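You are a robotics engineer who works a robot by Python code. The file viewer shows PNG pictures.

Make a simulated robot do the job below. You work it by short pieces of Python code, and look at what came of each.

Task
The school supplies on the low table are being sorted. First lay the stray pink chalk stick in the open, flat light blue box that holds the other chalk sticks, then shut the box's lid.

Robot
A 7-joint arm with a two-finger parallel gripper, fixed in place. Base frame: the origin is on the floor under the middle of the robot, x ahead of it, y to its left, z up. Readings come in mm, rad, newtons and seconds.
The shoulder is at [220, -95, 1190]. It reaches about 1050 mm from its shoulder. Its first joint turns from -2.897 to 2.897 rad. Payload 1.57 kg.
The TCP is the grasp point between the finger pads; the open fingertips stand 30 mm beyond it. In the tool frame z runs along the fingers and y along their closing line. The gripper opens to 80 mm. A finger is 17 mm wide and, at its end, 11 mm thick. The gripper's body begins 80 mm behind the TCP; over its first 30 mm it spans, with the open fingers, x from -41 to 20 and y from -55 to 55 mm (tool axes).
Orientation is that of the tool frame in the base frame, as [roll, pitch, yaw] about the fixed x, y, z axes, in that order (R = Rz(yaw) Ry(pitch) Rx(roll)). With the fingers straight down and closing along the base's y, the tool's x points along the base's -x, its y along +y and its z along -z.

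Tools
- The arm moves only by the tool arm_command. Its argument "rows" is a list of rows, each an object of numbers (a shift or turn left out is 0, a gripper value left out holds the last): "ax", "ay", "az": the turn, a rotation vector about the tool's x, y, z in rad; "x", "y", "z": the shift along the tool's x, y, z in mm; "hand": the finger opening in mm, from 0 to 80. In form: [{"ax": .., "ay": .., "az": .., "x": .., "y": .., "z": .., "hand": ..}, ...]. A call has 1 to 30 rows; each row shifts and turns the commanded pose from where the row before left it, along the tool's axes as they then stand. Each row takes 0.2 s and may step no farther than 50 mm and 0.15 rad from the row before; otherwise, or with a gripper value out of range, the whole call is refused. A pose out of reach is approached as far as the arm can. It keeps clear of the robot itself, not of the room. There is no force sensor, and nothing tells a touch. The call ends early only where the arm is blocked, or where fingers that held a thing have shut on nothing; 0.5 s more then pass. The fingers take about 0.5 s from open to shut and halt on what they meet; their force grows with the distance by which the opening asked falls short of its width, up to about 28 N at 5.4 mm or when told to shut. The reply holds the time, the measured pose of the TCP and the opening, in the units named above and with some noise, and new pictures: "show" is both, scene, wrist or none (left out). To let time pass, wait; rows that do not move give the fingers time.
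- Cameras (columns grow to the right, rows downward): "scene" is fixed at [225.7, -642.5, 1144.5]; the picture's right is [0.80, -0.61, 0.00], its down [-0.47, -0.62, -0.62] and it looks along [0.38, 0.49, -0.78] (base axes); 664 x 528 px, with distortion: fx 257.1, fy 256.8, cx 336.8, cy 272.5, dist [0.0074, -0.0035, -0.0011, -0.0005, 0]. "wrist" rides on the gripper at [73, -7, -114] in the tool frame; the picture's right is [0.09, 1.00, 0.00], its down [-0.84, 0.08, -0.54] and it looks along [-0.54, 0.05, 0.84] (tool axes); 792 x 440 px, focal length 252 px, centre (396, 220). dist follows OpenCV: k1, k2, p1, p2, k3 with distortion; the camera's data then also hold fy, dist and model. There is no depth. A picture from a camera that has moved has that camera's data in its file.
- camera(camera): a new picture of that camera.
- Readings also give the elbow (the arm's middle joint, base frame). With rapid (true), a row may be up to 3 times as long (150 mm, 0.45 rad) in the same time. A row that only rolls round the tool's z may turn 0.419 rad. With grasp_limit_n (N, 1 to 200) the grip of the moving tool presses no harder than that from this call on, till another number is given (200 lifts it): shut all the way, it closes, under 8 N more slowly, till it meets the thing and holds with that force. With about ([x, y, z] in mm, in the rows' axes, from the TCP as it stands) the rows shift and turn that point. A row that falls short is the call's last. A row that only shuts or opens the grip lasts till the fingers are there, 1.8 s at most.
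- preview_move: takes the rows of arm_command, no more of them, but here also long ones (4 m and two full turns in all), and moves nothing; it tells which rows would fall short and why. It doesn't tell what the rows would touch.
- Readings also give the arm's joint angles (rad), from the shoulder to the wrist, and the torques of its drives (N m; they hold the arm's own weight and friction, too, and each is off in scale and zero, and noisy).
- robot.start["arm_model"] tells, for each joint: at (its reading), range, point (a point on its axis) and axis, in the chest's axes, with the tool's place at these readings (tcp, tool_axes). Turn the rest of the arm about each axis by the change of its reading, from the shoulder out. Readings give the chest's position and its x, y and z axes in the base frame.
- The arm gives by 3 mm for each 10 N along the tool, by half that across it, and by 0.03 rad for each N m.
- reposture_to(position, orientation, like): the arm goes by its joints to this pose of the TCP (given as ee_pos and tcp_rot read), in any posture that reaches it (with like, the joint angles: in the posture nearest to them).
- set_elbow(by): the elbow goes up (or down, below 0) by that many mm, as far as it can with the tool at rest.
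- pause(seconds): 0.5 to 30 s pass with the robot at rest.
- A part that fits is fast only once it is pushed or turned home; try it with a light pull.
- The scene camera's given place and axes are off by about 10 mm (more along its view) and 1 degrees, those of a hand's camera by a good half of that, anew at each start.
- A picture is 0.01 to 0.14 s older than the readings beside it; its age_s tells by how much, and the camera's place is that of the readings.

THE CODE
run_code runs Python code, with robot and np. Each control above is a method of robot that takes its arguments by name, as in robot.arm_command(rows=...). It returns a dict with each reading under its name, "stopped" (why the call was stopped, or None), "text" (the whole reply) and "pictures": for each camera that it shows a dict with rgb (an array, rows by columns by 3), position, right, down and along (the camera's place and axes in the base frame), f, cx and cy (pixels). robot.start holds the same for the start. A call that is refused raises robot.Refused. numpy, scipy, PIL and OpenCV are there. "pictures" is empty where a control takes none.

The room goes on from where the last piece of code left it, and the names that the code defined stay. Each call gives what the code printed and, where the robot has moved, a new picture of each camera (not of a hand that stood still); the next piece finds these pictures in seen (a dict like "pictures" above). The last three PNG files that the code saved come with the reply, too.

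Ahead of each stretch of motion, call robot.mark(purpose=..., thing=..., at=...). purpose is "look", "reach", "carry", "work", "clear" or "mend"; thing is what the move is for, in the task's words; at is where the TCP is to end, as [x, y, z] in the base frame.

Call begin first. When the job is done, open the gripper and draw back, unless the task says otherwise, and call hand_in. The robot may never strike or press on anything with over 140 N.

Request:
begin()

```text
The code runs in /workdir/runs/start0.
time: 0.0
ee_pos: [612.3, -124.7, 876.0]
tcp_rot: [3.141, 0.001, -3.141]
finger_gap: 79.9
joint angles: [0.122, 0.761, 0.024, 2.302, -0.127, 0.096, -0.026]
joint torques: [2.16, -22.68, -0.3, -2.39, -0.05, -0.19, -0.04]
elbow: [547.1, -134.0, 1475.2]
chest position: [213.6, 10.4, 1192.6]
chest axes: [[1.0, 0.0004, 0.005], [-0.0004, 1.0, -0.0093], [-0.005, 0.0093, 0.9999]]
at 0 s; pictures: scene, wrist
```

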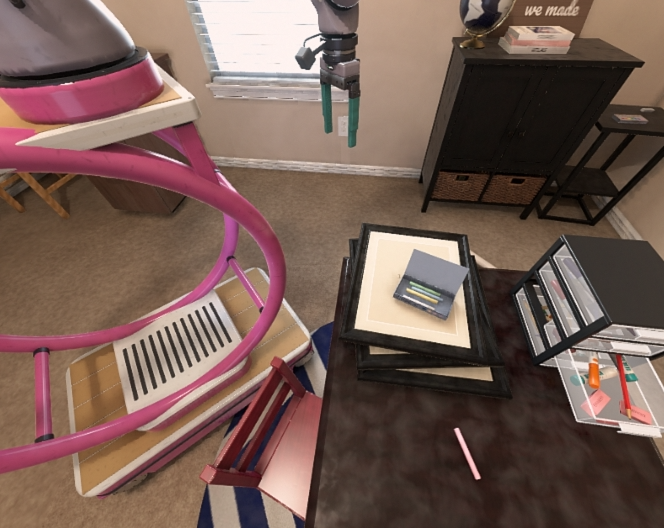

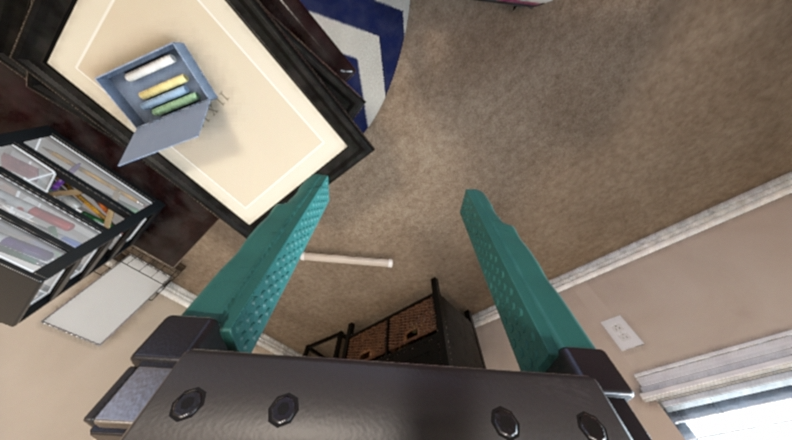

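```python
from PIL import Image
import cv2, json
s=robot.start
print(s.keys())
for k,p in s['pictures'].items():
    print(k,{a:(b if a!='rgb' else b.shape) for a,b in p.items()})
print(s['arm_model'])
def crop(p,box,sc,name):
    im=Image.fromarray(np.asarray(p['rgb']).astype(np.uint8)).crop(box)
    im=im.resize((im.width*sc,im.height*sc),Image.BICUBIC); im.save(name)
S0=s['pictures']['scene'];W0=s['pictures']['wrist']
crop(S0,(380,235,480,335),10,'a.png')
crop(W0,(85,30,235,180),7,'b.png')
crop(S0,(430,410,510,490),10,'c.png')
```

```text
dict_keys(['stopped', 'text', 'time', 'ee_pos', 'tcp_rot', 'finger_gap', 'joint angles', 'joint torques', 'elbow', 'chest position', 'chest axes', 'pictures', 'arm_model'])
scene {'position': array([ 225.7, -642.5, 1144.5]), 'right': array([ 0.7955, -0.606 ,  0.    ]), 'down': array([-0.475 , -0.6235, -0.621 ]), 'along': array([ 0.3763,  0.494 , -0.7838]), 'f': 257.1, 'cx': 336.8, 'cy': 272.5, 'fy': 256.8, 'dist': array([ 0.0074, -0.0035, -0.0011, -0.0005,  0.    ]), 'model': 'radial', 'age_s': 0.084, 'rgb': (528, 664, 3)}
wrist {'position': array([ 540. , -131.4,  991.5]), 'right': array([-9.190e-02,  9.958e-01, -2.000e-04]), 'down': array([0.8365, 0.0773, 0.5425]), 'along': array([ 0.5402,  0.0497, -0.84  ]), 'f': 252.1, 'cx': 396.0, 'cy': 220.0, 'age_s': 0.09, 'rgb': (440, 792, 3)}
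{'at': [0.12287, 0.76096, 0.02426, 2.30174, -0.12689, 0.09634, -0.02705], 'range': [[-2.86234, 2.86234], [-1.46608, 2.05949], [-2.56563, 2.56563], [0.03491, 2.56563], [-2.86234, 2.86234], [-2.86234, 2.86234], [-3.00197, 3.00197]], 'point': [[5.1, -104.6, -153.6], [5.9, -106.0, -3.6], [95.6, -117.9, 90.3], [334.0, -148.1, 281.2], [383.5, -150.3, 161.2], [403.3, -145.7, -100.1], [402.7, -144.4, -170.1]], 'axis': [[-0.005, 0.0093, -0.9999], [0.1227, 0.9924, 0.0086], [0.6881, -0.0913, 0.7199], [0.1053, 0.9941, 0.0254], [0.0753, 0.0175, -0.997], [0.0194, 0.8744, -0.4848], [-0.0081, 0.0178, -0.9998]], 'slides': [False, False, False, False, False, False, False], 'tcp': [401.5, -141.6, -325.1], 'tool_axes': [[-1.0, -0.0001, 0.0081], [0.0, 0.9998, 0.0178], [-0.0081, 0.0178, -0.9998]]}
at 0 s; pictures: a.png, b.png, c.png
```

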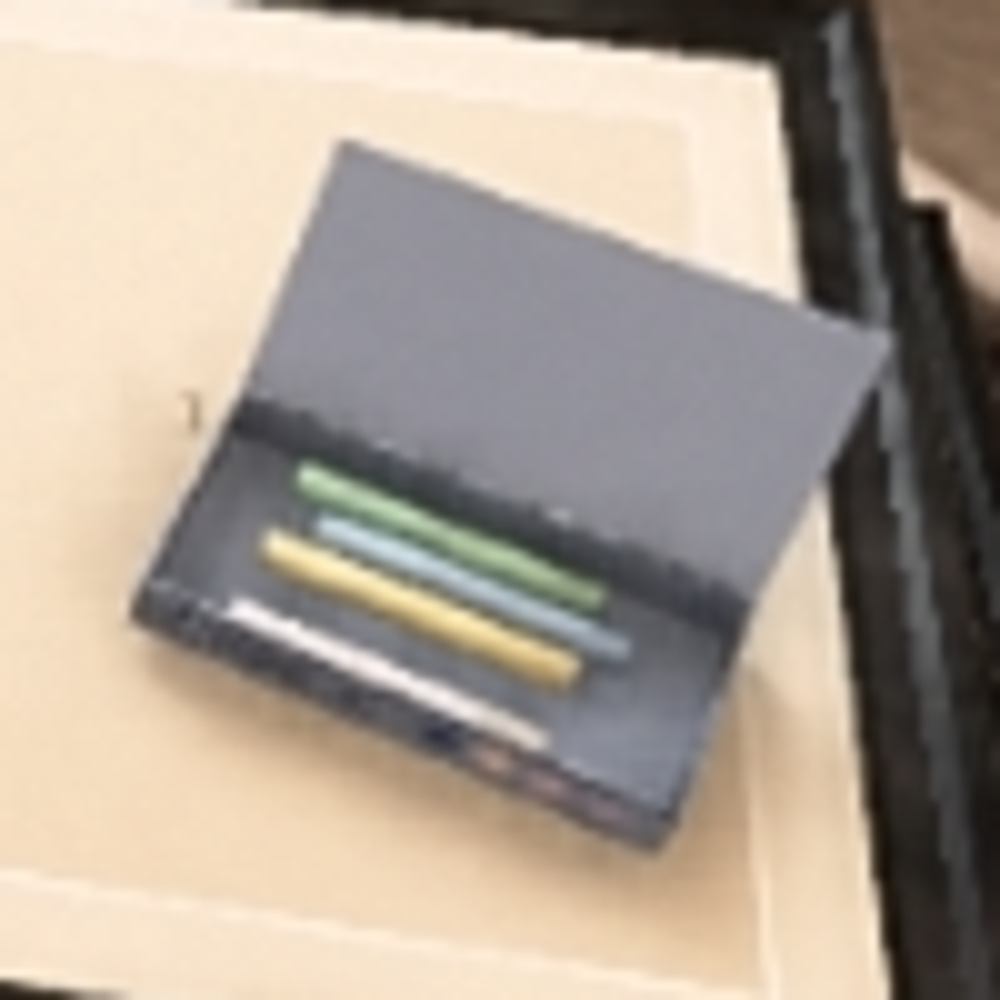

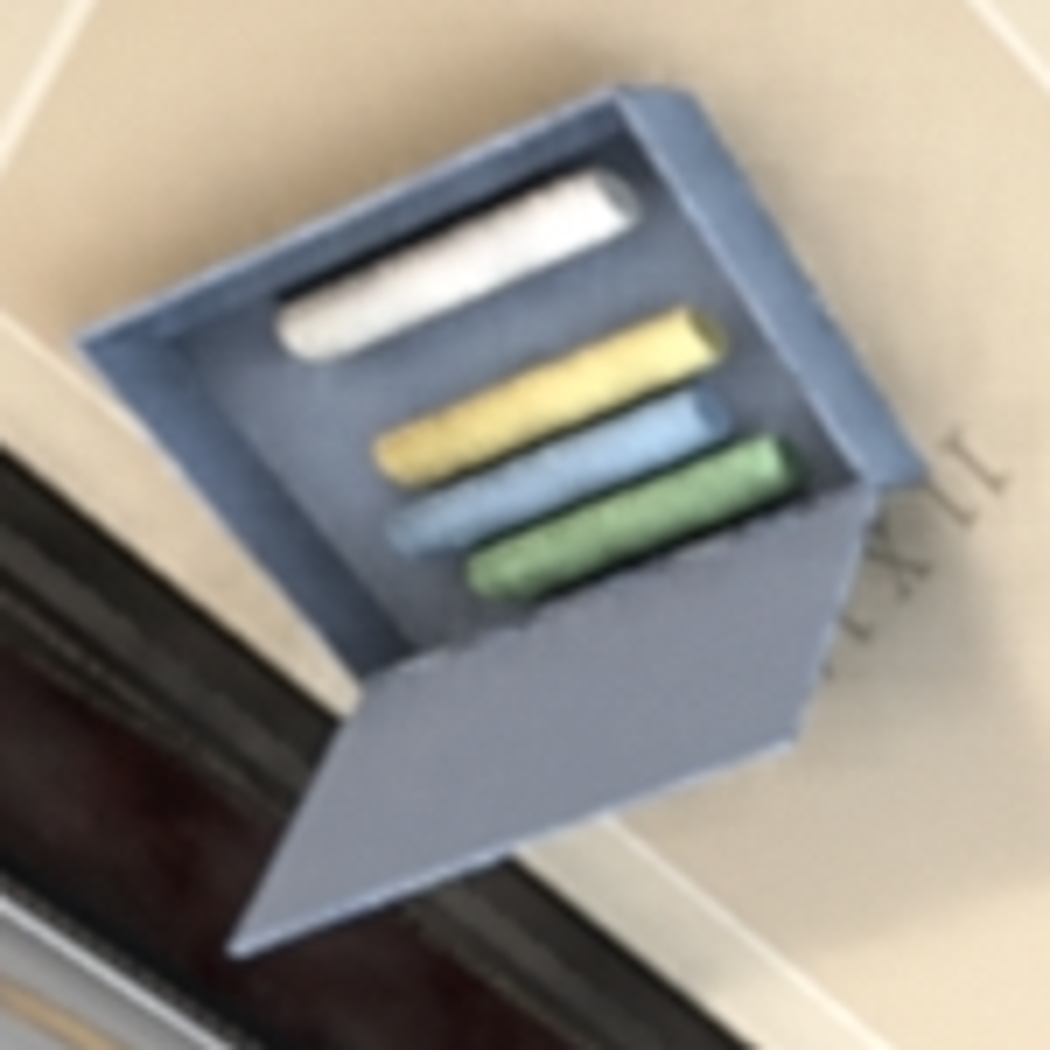

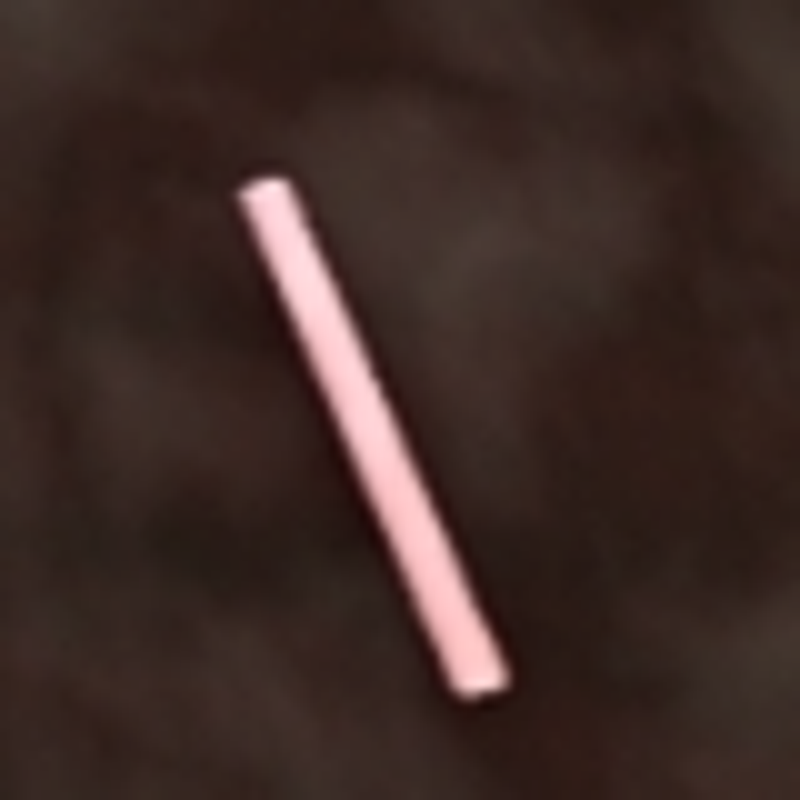

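```python
def ray(p,u,v):
    if 'dist' in p:
        K=np.array([[p['f'],0,p['cx']],[0,p['fy'],p['cy']],[0,0,1]])
        x,y=cv2.undistortPoints(np.array([[[u,v]]],float),K,np.array(p['dist']))[0,0]
    else: x,y=(u-p['cx'])/p['f'],(v-p['cy'])/p['f']
    d=x*np.array(p['right'])+y*np.array(p['down'])+np.array(p['along'])
    return np.array(p['position'],float),d/np.linalg.norm(d)
def tri(*rs):
    A=sum(np.eye(3)-np.outer(d,d) for o,d in rs);b=sum((np.eye(3)-np.outer(d,d))@o for o,d in rs)
    X=np.linalg.solve(A,b);return X,[round(float(np.linalg.norm(np.cross(X-o,d))),1) for o,d in rs]
def onz(p,u,v,z):
    o,d=ray(p,u,v);return o+d*(z-o[2])/d[2]
def proj(p,X):
    d=np.array(X,float)-p['position'];x,y,z=d@p['right'],d@p['down'],d@p['along']
    x/=z;y/=z
    if 'dist' in p:
        k1,k2,p1,p2,k3=p['dist'];r=x*x+y*y;q=1+k1*r+k2*r*r
        x,y=x*q+2*p1*x*y+p2*(r+2*x*x),y*q+p1*(r+2*y*y)+2*p2*x*y
    return np.array([p['cx']+p['f']*x,p['cy']+p.get('fy',p['f'])*y])
np.set_printoptions(precision=3,suppress=True)
pairs={'lidA':((345,142),(795,745)),'lidB':((890,338),(232,955)),'frA':((142,590),(615,92)),'frB':((675,820),(78,345)),'hA':((245,400),(868,485)),'hB':((750,605),(362,685)),'frAbot':((132,620),(692,92)),
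'yelA':((268,545),(705,338)),'yelB':((578,672),(385,462)),'grA':((300,477),(780,462))}
P={}
for k,(a,b) in pairs.items():
    P[k],e=tri(ray(S0,380+a[0]/10,235+a[1]/10),ray(W0,85+b[0]/7,30+b[1]/7));print(k,P[k],e)
for a,b in [('lidA','lidB'),('frA','frB'),('hA','hB'),('frA','hA'),('frB','hB'),('lidA','hA'),('lidB','hB'),('yelA','yelB')]: print(a,b,np.linalg.norm(P[a]-P[b]))
print(tri(ray(S0,361,223),ray(W0,374,150)))
print(tri(ray(S0,371,231),ray(W0,347,146)))
print(tri(ray(S0,457.5,241.5),ray(W0,250,224)))
print(tri(ray(S0,512,290),ray(W0,165,205)))
for z in [600,650,700,750]: print(onz(S0,456.5,428.5,z),onz(S0,478,479,z))
for y in (-45,45): print(proj(S0,[612.3,-124.7+y,846]),proj(W0,[612.3,-124.7+y,846]))
crop(S0,(300,200,664,528),3,'a.png')
crop(W0,(0,0,400,340),3,'b.png')
crop(S0,(280,20,390,160),8,'c.png')
```

```text
lidA [ 661.537 -391.87   650.089] [10.0, 10.0]
lidB [ 715.01  -519.67   652.059] [10.0, 10.0]
frA [ 559.924 -433.942  584.29 ] [10.0, 10.0]
frB [ 614.039 -560.787  583.911] [10.3, 10.3]
hA [ 626.124 -407.283  584.444] [10.4, 10.4]
hB [ 678.825 -533.651  584.788] [10.6, 10.6]
frAbot [ 560.198 -432.187  567.076] [11.4, 11.4]
yelA [ 602.843 -440.283  573.167] [10.7, 10.7]
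yelB [ 633.843 -517.051  575.231] [11.7, 11.7]
grA [ 625.083 -431.005  575.2  ] [10.5, 10.5]
lidA lidB 138.54980728749106
frA frB 137.90585062311263
hA hB 136.91765140973473
frA hA 71.36603769345379
frB hB 70.2438928580234
lidA hA 76.16358572161403
lidB hB 77.65549555590553
yelA yelB 82.81657161011998
(array([ 682.52 , -160.826,  572.66 ]), [9.6, 9.6])
(array([ 682.864, -207.691,  569.54 ]), [11.7, 11.7])
(array([ 866.048, -409.836,  565.266]), [12.7, 12.7])
(array([ 864.805, -609.634,  526.308]), [16.2, 16.2])
[ 440.478 -720.639  600.   ] [ 408.621 -786.72   600.   ]
[ 420.756 -713.463  650.   ] [ 391.824 -773.477  650.   ]
[ 401.033 -706.288  700.   ] [ 375.027 -760.233  700.   ]
[ 381.311 -699.113  750.   ] [ 358.23 -746.99  750.  ]
[345.61  149.357] [325.206 186.125]
[323.617 135.621] [465.035 197.754]
at 0 s; pictures: a.png, b.png, c.png
```

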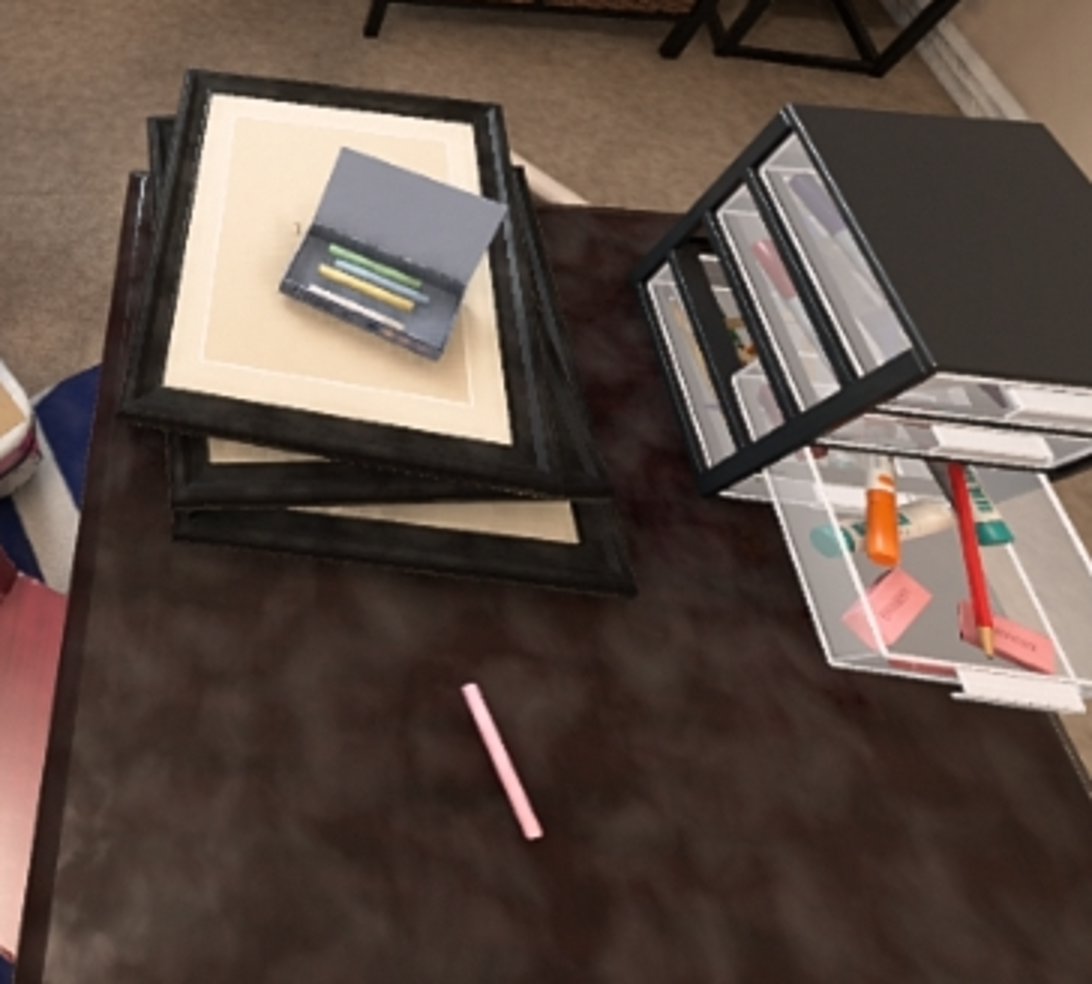

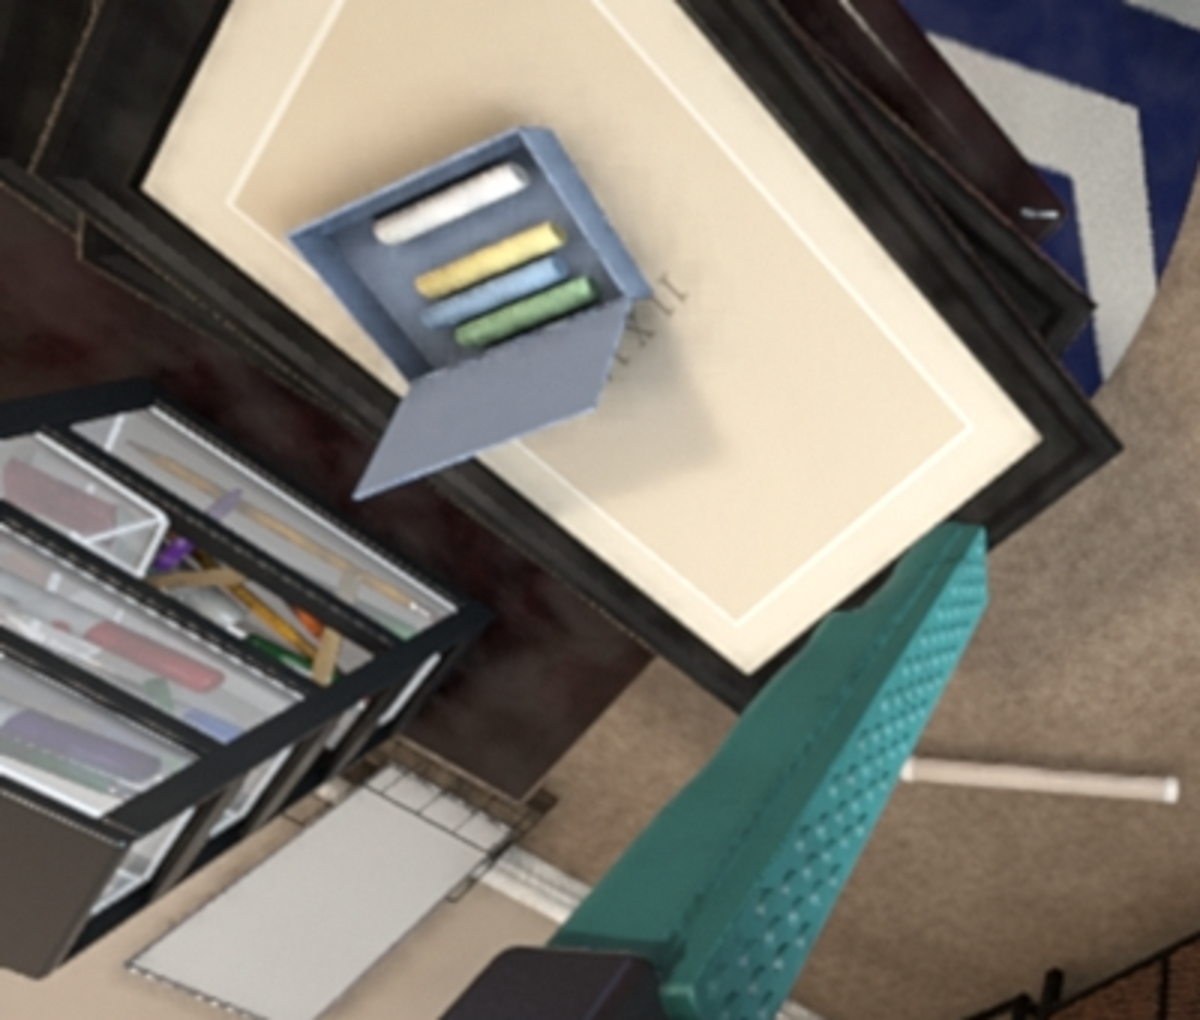

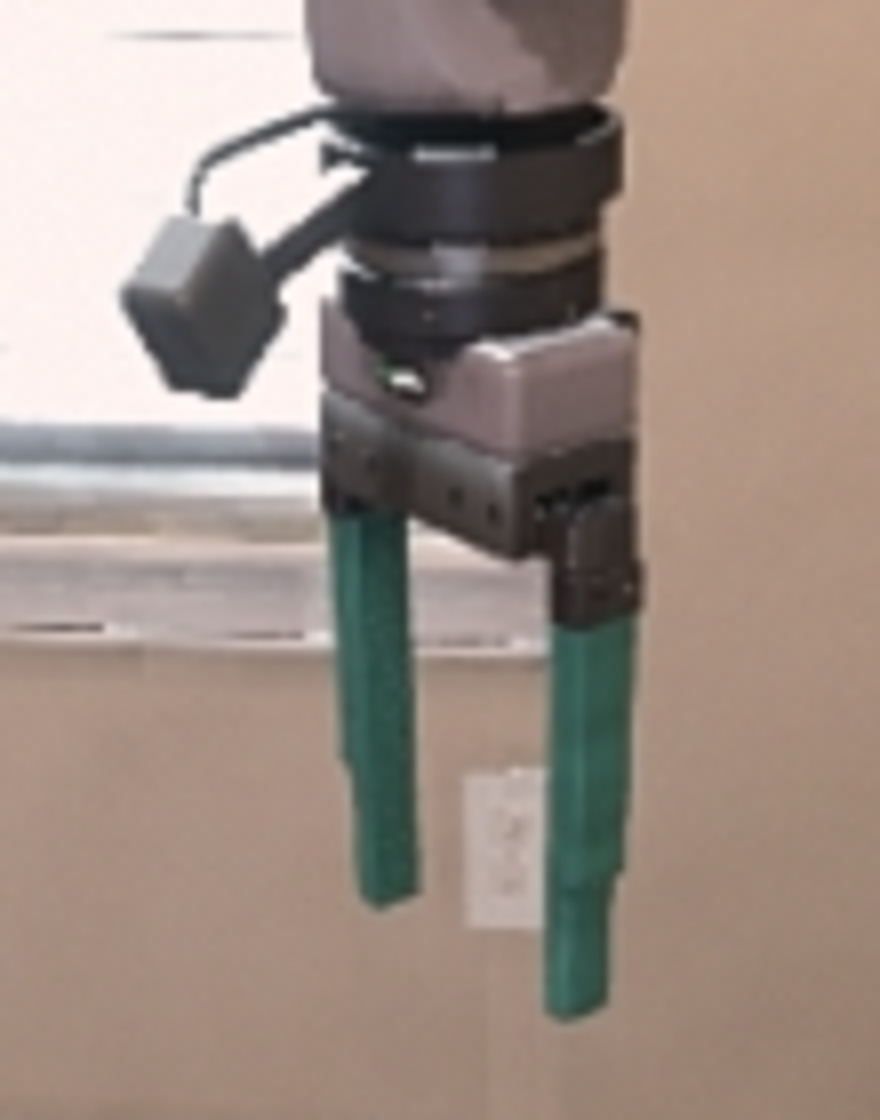

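```python
from scipy.spatial.transform import Rotation as Rot, Slerp
def ori(head,lean=0,side=0):
    h=np.radians(head);x=np.array([np.cos(h),np.sin(h),0]);z=np.array([0,0,-1.]);y=np.cross(z,x)
    return np.c_[x,y,z]@Rot.from_rotvec([0,np.radians(lean),0]).as_matrix()@Rot.from_rotvec([np.radians(side),0,0]).as_matrix()
cur={'p':np.array(s['ee_pos'],float),'R':Rot.from_euler('xyz',s['tcp_rot']).as_matrix()}
def mkrows(poses):
    p,R=cur['p'],cur['R'];rows=[]
    for q,Q,h in poses:
        d=R.T@(np.array(q)-p);a=Rot.from_matrix(R.T@Q).as_rotvec()
        r=dict(zip(['x','y','z','ax','ay','az'],map(float,[*d,*a])))
        if h is not None:r['hand']=float(h)
        rows.append(r);p,R=np.array(q),Q
    return rows
print(ori(244,15))
for pos,hd,ln in [([454,-770,545],244,0),([454,-770,545],244,10),([454,-770,545],244,20),([445,-790,545],244,15),([446,-788,545],244,25),([468,-740,545],244,0),([468,-740,545],64,0),([640,-530,595],293,20),([640,-530,595],113,0)]:
    r=robot.preview_move(rows=mkrows([(pos,ori(hd,ln),None)]));print(pos,hd,ln,r['text'])
```

```text
[[-0.423 -0.899 -0.113]
 [-0.868  0.438 -0.233]
 [ 0.259  0.    -0.966]]
[454, -770, 545] 244 0 would fall short: row 1 (row 1: joint 2 at its end (1 is at the shoulder); short by 8.0 mm and 0.017 rad; no clear posture reaches the last pose from here; it does with the tool turned by [-0.489, -0.175, 0.0] rad about the base axes)
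[454, -770, 545] 244 10 every row is in reach
[454, -770, 545] 244 20 every row is in reach
[445, -790, 545] 244 15 every row is in reach
[446, -788, 545] 244 25 every row is in reach
[468, -740, 545] 244 0 every row is in reach
[468, -740, 545] 64 0 every row is in reach
[640, -530, 595] 293 20 every row is in reach
[640, -530, 595] 113 0 every row is in reach
at 0 s; pictures: scene, wrist
```

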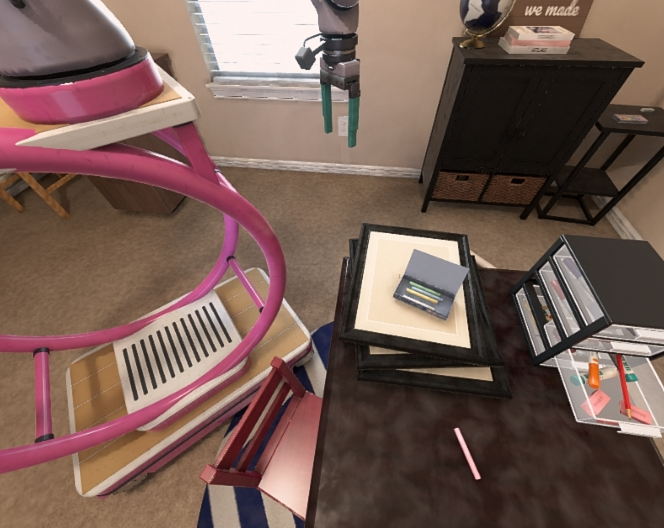

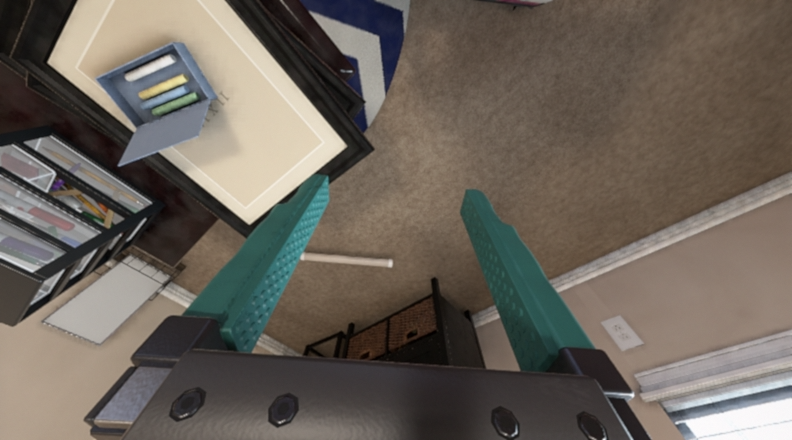

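```python
log=[]
def send(poses,show='both',**kw):
    r=robot.arm_command(rows=mkrows(poses),**({'show':show} if show else {}),**kw)
    cur['p'],cur['R']=np.array(poses[-1][0],float),poses[-1][1]
    Rm=Rot.from_euler('xyz',r['tcp_rot']).as_matrix()
    print(r['text']);print('err',np.array(r['ee_pos'])-cur['p'],Rot.from_matrix(Rm@cur['R'].T).as_rotvec(),r['stopped'])
    log.append(r);return r
def line(q,Q,h=None,step=35,astep=0.12,p=None,R=None,h0=None,n=None):
    p=cur['p'] if p is None else np.array(p,float);R=cur['R'] if R is None else R;q=np.array(q,float)
    a=Rot.from_matrix(R.T@Q).as_rotvec()
    n=n or max(1,int(np.ceil(max(np.linalg.norm(q-p)/step,np.linalg.norm(a)/astep))))
    return [(p+(q-p)*t,R@Rot.from_rotvec(a*t).as_matrix(),h if h0 is None else h0+(h-h0)*t) for t in np.arange(1,n+1)/n]
robot.mark(purpose='reach',thing='pink chalk stick',at=[450,-780,620])
r1=send(line([520,-510,725],ori(220,6),40,step=40))
```

```text
time: 2.7
ee_pos: [520.0, -509.4, 724.5]
tcp_rot: [-3.14, -0.103, -2.44]
finger_gap: 39.7
joint angles: [0.949, 1.19, 0.059, 1.794, -0.848, 0.26, -0.925]
joint torques: [1.97, -29.11, 0.37, -3.49, 0.02, -0.11, -0.06]
elbow: [467.2, -432.9, 1313.4]
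joints allow a turn about the tool's z of: [5.934, -2.443]
chest position: [214.6, 9.0, 1192.6]
chest axes: [[1.0, 0.0003, 0.005], [-0.0003, 1.0, -0.0083], [-0.005, 0.0083, 1.0]]
err [ 0.   0.6 -0.5] [-0.    -0.002  0.004] None
at 3 s; pictures: scene, wrist
```

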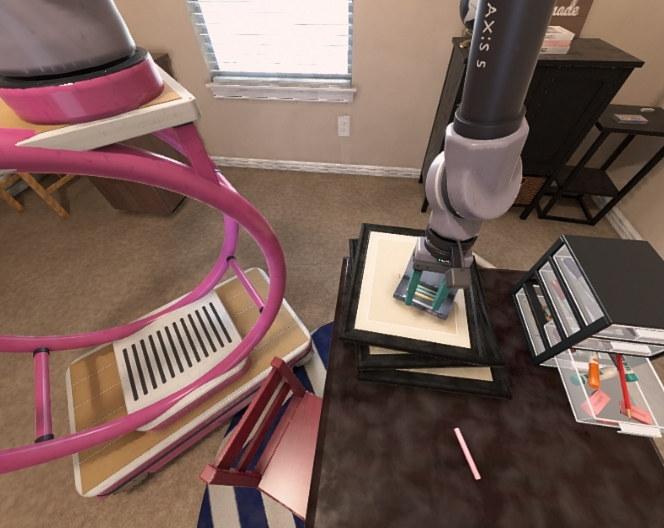

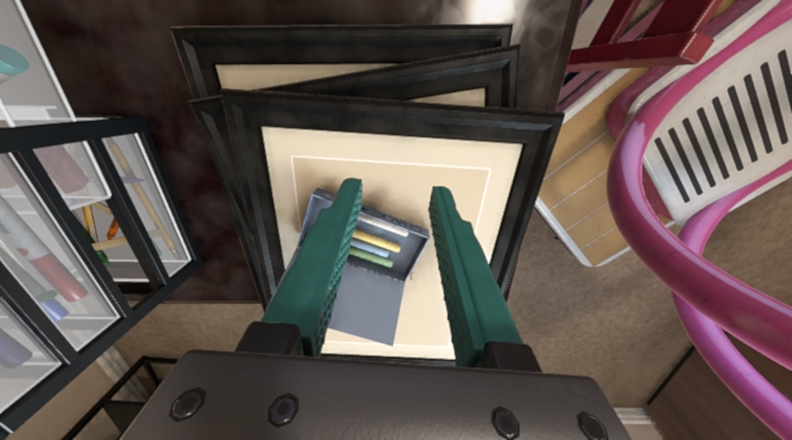

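```python
S1,W1=seen['scene'],seen['wrist']
robot.mark(purpose='reach',thing='pink chalk stick',at=[450,-775,620])
r2=send(line([450,-775,620],ori(244,10),40,step=40))
```

```text
time: 4.8
ee_pos: [450.6, -774.9, 622.7]
tcp_rot: [-3.141, -0.174, -2.022]
finger_gap: 39.7
joint angles: [1.344, 1.682, 0.34, 0.819, -0.981, 0.754, -2.08]
joint torques: [1.26, -33.41, 2.91, -7.8, -0.31, -0.19, -0.07]
elbow: [329.9, -505.2, 1104.3]
joints allow a turn about the tool's z of: [5.934, -1.047]
chest position: [214.7, 9.1, 1191.5]
chest axes: [[1.0, 0.0001, 0.0052], [-0.0001, 1.0, -0.0078], [-0.0052, 0.0078, 1.0]]
err [0.6 0.1 2.7] [ 0.    -0.001  0.003] None
at 5 s; pictures: scene, wrist
```

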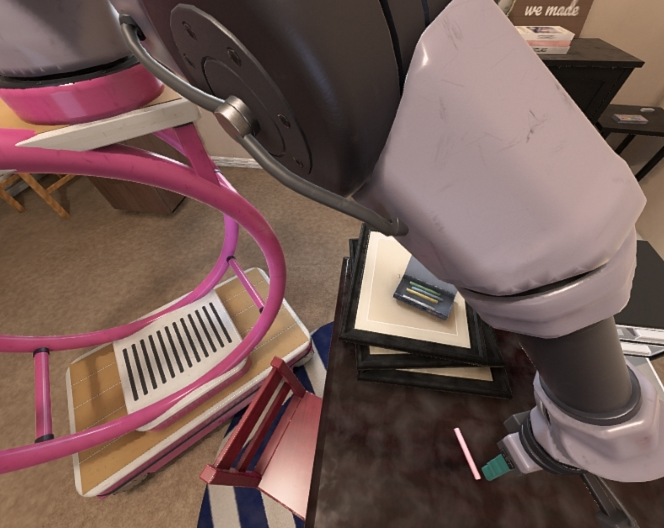

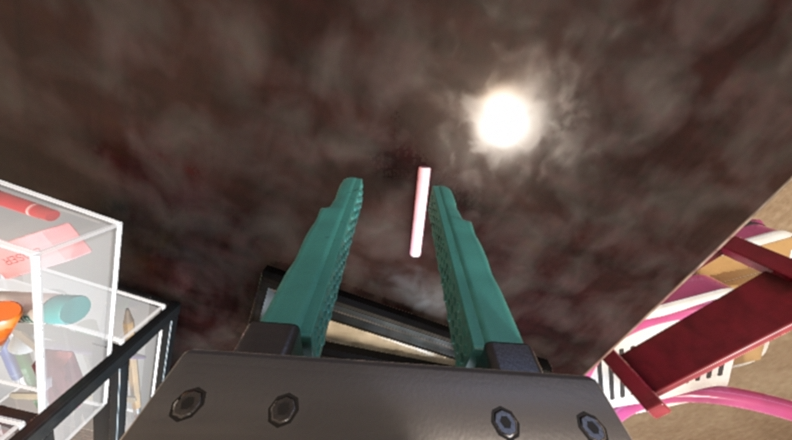

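```python
S2,W2=seen['scene'],seen['wrist']
from PIL import ImageDraw
def tiles(items,name,half=12,sc=12,cols=4,gam=0.6):
    n=len(items);w=2*half*sc;im=Image.new('RGB',(cols*(w+6),((n-1)//cols+1)*(w+6)))
    for i,(p,u,v,lab) in enumerate(items):
        a=(255*(np.asarray(p['rgb'])/255.)**gam).astype(np.uint8)
        t=Image.fromarray(a).transform((w,w),Image.EXTENT,(u-half,v-half,u+half,v+half),Image.BICUBIC)
        d=ImageDraw.Draw(t);c=w//2
        d.line([c-5,c,c+5,c],fill=(255,0,0));d.line([c,c-5,c,c+5],fill=(255,0,0));d.text((3,3),f'{lab} {u:.1f},{v:.1f}',fill=(0,255,0))
        im.paste(t,((i%cols)*(w+6),(i//cols)*(w+6)))
    im.save(name)
V={'S':S0,'W0':W0,'W1':W1,'W2':W2}
obs={
'm1':{'S':(369.8,231),'W0':(347.3,146.2)},
'm2':{'S':(457.6,241.5),'W0':(250,224.5)},
'm3':{'S':(470.8,348.2),'W0':(47,62.7),'W1':(261.5,126)},
'm4':{'S':(354.3,328.3),'W1':(522.5,144)},
'l3':{'S':(457,334.7),'W0':(77,68),'W1':(291.5,156)},
'l4':{'S':(367.7,320),'W1':(489.5,169)},
'lidA':{'S':(414.3,249),'W0':(198.6,136.4),'W1':(393,345)},
'frA':{'S':(394.2,294),'W0':(172.9,43.1),'W1':(429,236)},
'b3':{'S':(512,398.5),'W1':(171,27),'W2':(265,265)},
'chN':{'S':(456.5,428.5),'W2':(414.5,256)},
'chF':{'S':(478.2,479),'W2':(425,167.5)},
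}
it=[(V[c],*uv,k+' '+c) for k,o in obs.items() for c,uv in o.items()]
tiles(it[:16],'a.png');tiles(it[16:],'b.png')
crop(W2,(320,150,480,280),7,'c.png')
```

```text
at 5 s; pictures: a.png, b.png, c.png
```

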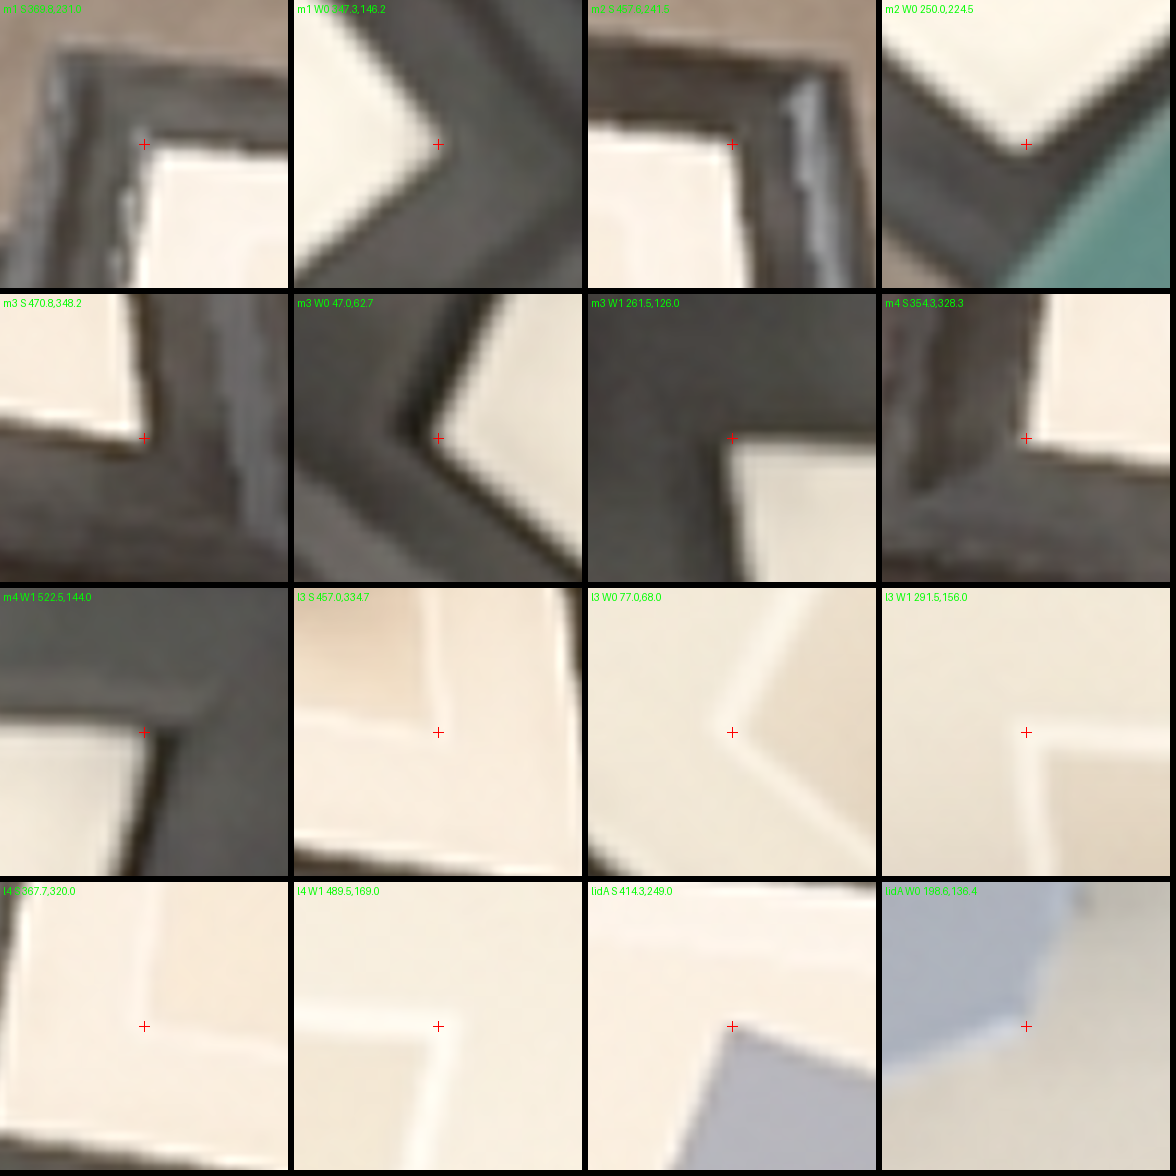

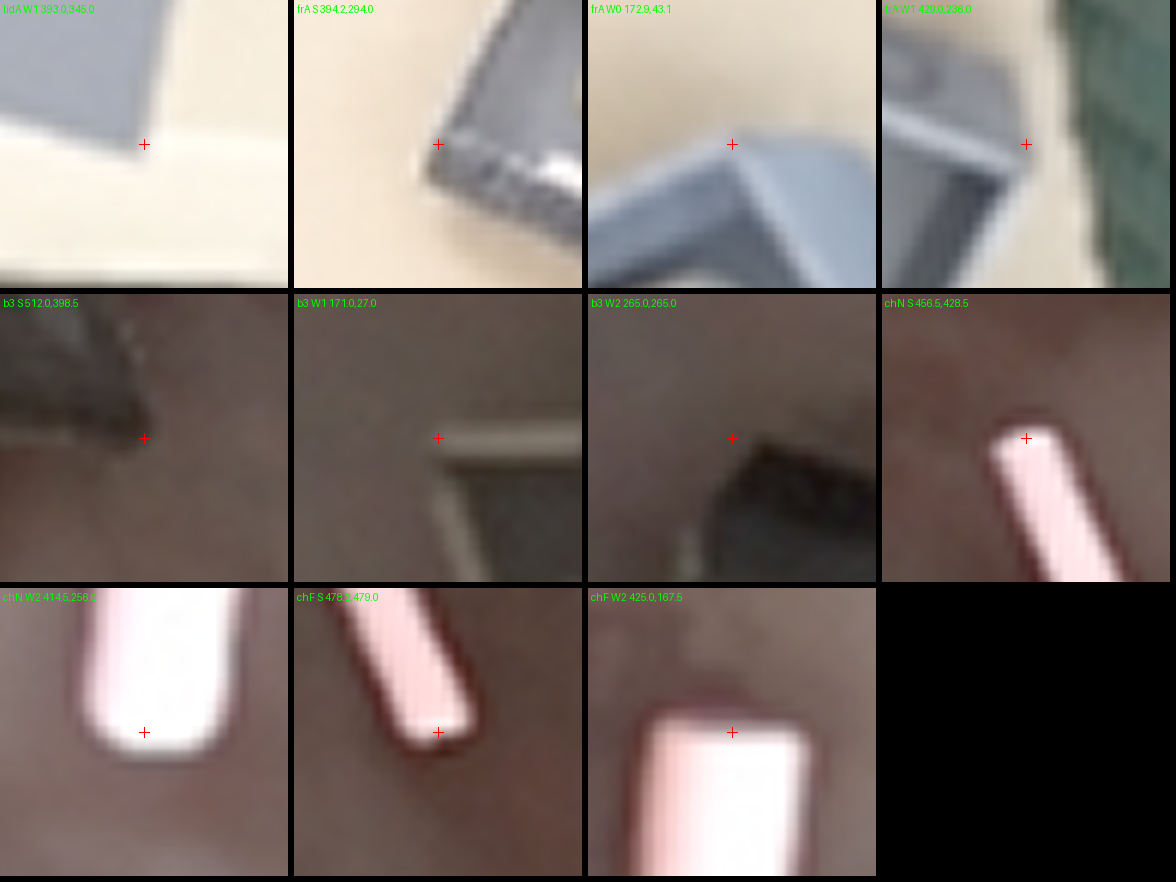

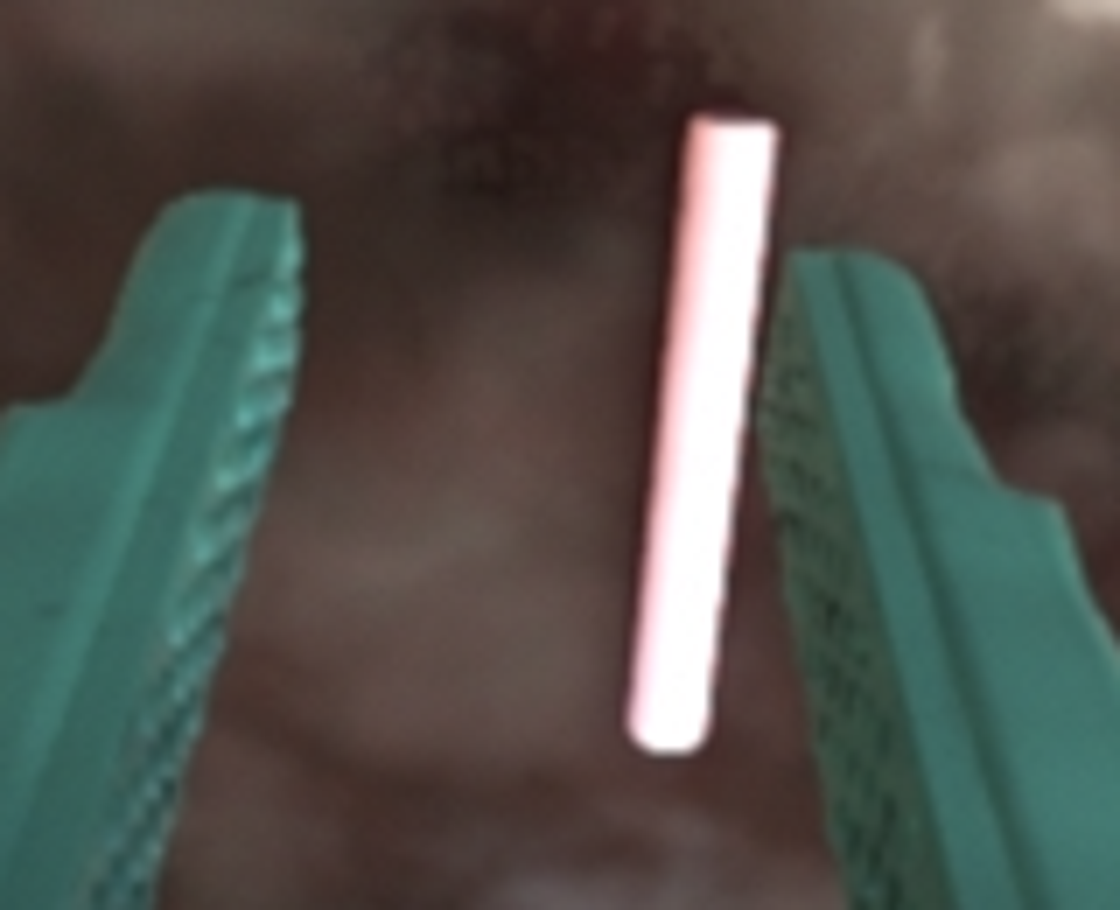

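```python
from scipy.optimize import least_squares
obs['lidA']['W1']=(392.6,346.3);obs['frA']['W1']=(429.5,237.5);obs['frA']['W0']=(172.8,42.3);obs['frA']['S']=(394.1,293)
obs['l3']['S']=(457,334.7);obs['l3']['W0']=(76.2,67.8);obs['l4']['S']=(367.2,320.5);obs['m4']['S']=(354.1,328.7);obs['m4']['W1']=(523,143.7);obs['m3']['W1']=(261,126.2);obs['m2']['W0']=(249.5,225.3)
obs['b3']={'S':(512.5,398.8),'W1':(170.5,27),'W2':(267,265.5)}
obs['chN']={'S':(456.4,428.4),'W2':(415.2,254.5)}
obs['chF']={'S':(478,478.6),'W2':(424.9,165.3)}
for k in ['lidB','frB','hA','hB','frAbot','yelA','yelB']:
    a,b=pairs[k];obs[k]={'S':(380+a[0]/10,235+a[1]/10),'W0':(85+b[0]/7,30+b[1]/7)}
obs['l1']={'S':(378.3,238.7),'W0':(323,142.3)}
obs['l2']={'S':(449.3,247),'W0':(245.7,208)}
def pose(r): return np.array(r['ee_pos'],float),Rot.from_euler('xyz',r['tcp_rot']).as_matrix()
TP={'W0':pose(s),'W1':pose(r1),'W2':pose(r2)}
def corr(p,x,R=None):
    q=dict(p);R=np.eye(3) if R is None else R
    D=Rot.from_rotvec(R@x[3:6]).as_matrix();q['position']=np.array(p['position'])+R@x[:3]
    for k in('right','down','along'):q[k]=D@p[k]
    return q
def cams(x): return {k:(corr(V[k],x[:6]) if k=='S' else corr(V[k],x[6:12],TP[k][1])) for k in V}
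def T(k,v): return TP[k][0]+TP[k][1]@np.array(v,float)
known=[('S',T('W0',[0,-45,30]),(352,146),1.0),('S',T('W0',[0,45,30]),(328.7,132),1.0),
('W2',T('W2',[6,-19.85,30]),(362.5,179),2.5),('W2',T('W2',[6,19.85,30]),(432.7,185.7),2.5),
('W0',T('W0',[6,-40,30]),(328.3,175.5),2.5),('W0',T('W0',[6,40,30]),(467,189),2.5)]
sig={'b3':2,'hA':1.5,'hB':1.5,'yelA':1.5,'yelB':1.5}
same=[['l1','l2','l3','l4'],['chN','chF'],['frA','frB'],['lidA','lidB']]
def BA():
    ks=list(obs)
    X0=[tri(*[ray(V[c],*uv) for c,uv in obs[k].items()])[0] for k in ks]
    def f(x):
        C=cams(x);X=dict(zip(ks,x[12:].reshape(-1,3)));r=[x[:3]/10,x[3:6]/0.015,x[6:9]/4,x[9:12]/0.008]
        for k in ks:
            for c,uv in obs[k].items(): r.append((proj(C[c],X[k])-uv)/sig.get(k,0.6))
        for c,Y,uv,sg in known:r.append((proj(C[c],Y)-uv)/sg)
        for g in same:
            z=np.array([X[k][2] for k in g]);r.append((z-z.mean())/0.7)
        return np.concatenate(r)
    o=least_squares(f,np.r_[np.zeros(12),np.ravel(X0)],x_scale='jac',loss='soft_l1')
    sd=np.sqrt(np.diag(np.linalg.inv(o.jac.T@o.jac)))
    X=dict(zip(ks,o.x[12:].reshape(-1,3)));C=cams(o.x)
    print(o.x[:12],sd[:12],o.cost)
    for i,k in enumerate(ks):
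        if k[0]!='t':print(k,X[k].round(1),sd[12+3*i:15+3*i].round(1),[(c,(proj(C[c],X[k])-uv).round(1).tolist()) for c,uv in obs[k].items()])
    for c,Y,uv,sg in known:print(c,proj(C[c],Y)-uv)
    return o.x[:12],C,X
xc,C,X=BA()
def projN(p,Xs):
    d=Xs-p['position'];x,y,z=d@p['right'],d@p['down'],d@p['along'];x=x/z;y=y/z
    if 'dist' in p:
        k1,k2,p1,p2,k3=p['dist'];r=x*x+y*y;q=1+k1*r+k2*r*r
        x,y=x*q+2*p1*x*y+p2*(r+2*x*x),y*q+p1*(r+2*y*y)+2*p2*x*y
    return (p['cx']+p['f']*x-.5).astype(np.float32),(p['cy']+p.get('fy',p['f'])*y-.5).astype(np.float32)
def ortho(p,z,x0,x1,y0,y1,res=1):
    xs,ys=np.meshgrid(np.arange(x0,x1,res),np.arange(y1,y0,-res));u,v=projN(p,np.dstack([xs,ys,np.full(xs.shape,z)]))
    return cv2.remap(np.asarray(p['rgb']).astype(np.uint8),u,v,cv2.INTER_CUBIC)
zt=X['chN'][2]-5
im=np.hstack([ortho(C[k],zt,200,750,-950,-400) for k in ['S','W1','W2']])
Image.fromarray(np.clip(im*2.2,0,255).astype(np.uint8)).save('a.png')
```

```text
[ 7.311 28.897 -7.041 -0.008  0.018 -0.002 -5.667  0.638  9.107  0.01
 -0.001 -0.003] [3.804 5.629 3.776 0.007 0.007 0.005 1.643 1.074 2.387 0.003 0.005 0.003] 15.184372641472496
m1 [ 673.9 -202.1  574.5] [2.3 1.5 3.7] [('S', [0.5, -0.1]), ('W0', [0.1, -0.2])]
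m2 [ 852.1 -397.4  571.8] [2.6 1.9 3.7] [('S', [-0.1, 0.1]), ('W0', [-0.0, 0.1])]
m3 [ 599.  -621.6  571.2] [1.2 1.2 3.3] [('S', [-0.3, 0.1]), ('W0', [-0.1, 0.2]), ('W1', [-0.0, -0.0])]
m4 [ 422.3 -425.5  571.1] [1.5 2.1 4. ] [('S', [0.0, 0.1]), ('W1', [0.0, 0.0])]
l3 [ 601.4 -583.2  571.9] [1.2 1.2 3. ] [('S', [-0.0, 0.1]), ('W0', [-0.0, 0.1]), ('W1', [0.1, -0.0])]
l4 [ 461.9 -427.9  571.8] [1.4 1.9 3. ] [('S', [0.2, -0.3]), ('W1', [0.1, -0.1])]
lidA [ 654.8 -377.9  655.8] [1.2 1.2 2.7] [('S', [0.1, -0.5]), ('W0', [-0.1, 0.1]), ('W1', [0.1, -0.2])]
frA [ 557.  -419.4  592.4] [1.3 1.4 2.7] [('S', [0.2, 0.0]), ('W0', [0.2, -0.1]), ('W1', [-0.1, -0.2])]
b3 [ 597.  -741.6  534. ] [2.9 2.  3.8] [('S', [-1.2, -0.2]), ('W1', [1.8, -1.3]), ('W2', [-5.3, 0.2])]
chN [ 457.4 -703.9  536.5] [1.  1.8 3.3] [('S', [-0.4, -0.0]), ('W2', [-0.1, -0.1])]
chF [ 424.1 -777.8  536.1] [1.  1.4 3.4] [('S', [0.3, 0.3]), ('W2', [0.1, 0.2])]
lidB [ 707.4 -501.8  655.9] [1.2 1.5 2.8] [('S', [0.1, 0.0]), ('W0', [0.0, -0.0])]
frB [ 610.1 -541.8  591.8] [1.3 1.8 2.9] [('S', [0.1, -0.9]), ('W0', [-0.1, -0.1])]
hA [ 621.1 -395.1  590.3] [2.3 3.1 4.9] [('S', [0.3, -0.1]), ('W0', [0.1, -0.2])]
hB [ 672.3 -516.5  590.8] [2.4 3.3 4.6] [('S', [0.1, -0.1]), ('W0', [0.0, -0.1])]
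frAbot [ 557.2 -419.5  573.3] [1.4 1.7 2.9] [('S', [-0.1, 0.0]), ('W0', [-0.0, 0.0])]
yelA [ 598.7 -427.1  579.4] [2.2 3.1 4.8] [('S', [0.2, -0.1]), ('W0', [0.1, -0.1])]
yelB [ 628.6 -500.8  581.1] [2.2 3.3 4.6] [('S', [-0.3, 0.2]), ('W0', [-0.1, 0.2])]
l1 [ 672.4 -241.8  571.9] [1.9 1.4 2.9] [('S', [0.2, 0.1]), ('W0', [0.1, -0.1])]
l2 [ 812.6 -396.2  571.9] [2.4 1.7 3. ] [('S', [-0.5, 0.3]), ('W0', [-0.1, 0.3])]
S [-0.176  0.599]
S [-0.351  0.156]
W2 [0.306 3.78 ]
W2 [-1.973  3.287]
W0 [ 1.931 -0.655]
W0 [-0.835 -1.632]
at 5 s; pictures: a.png
```

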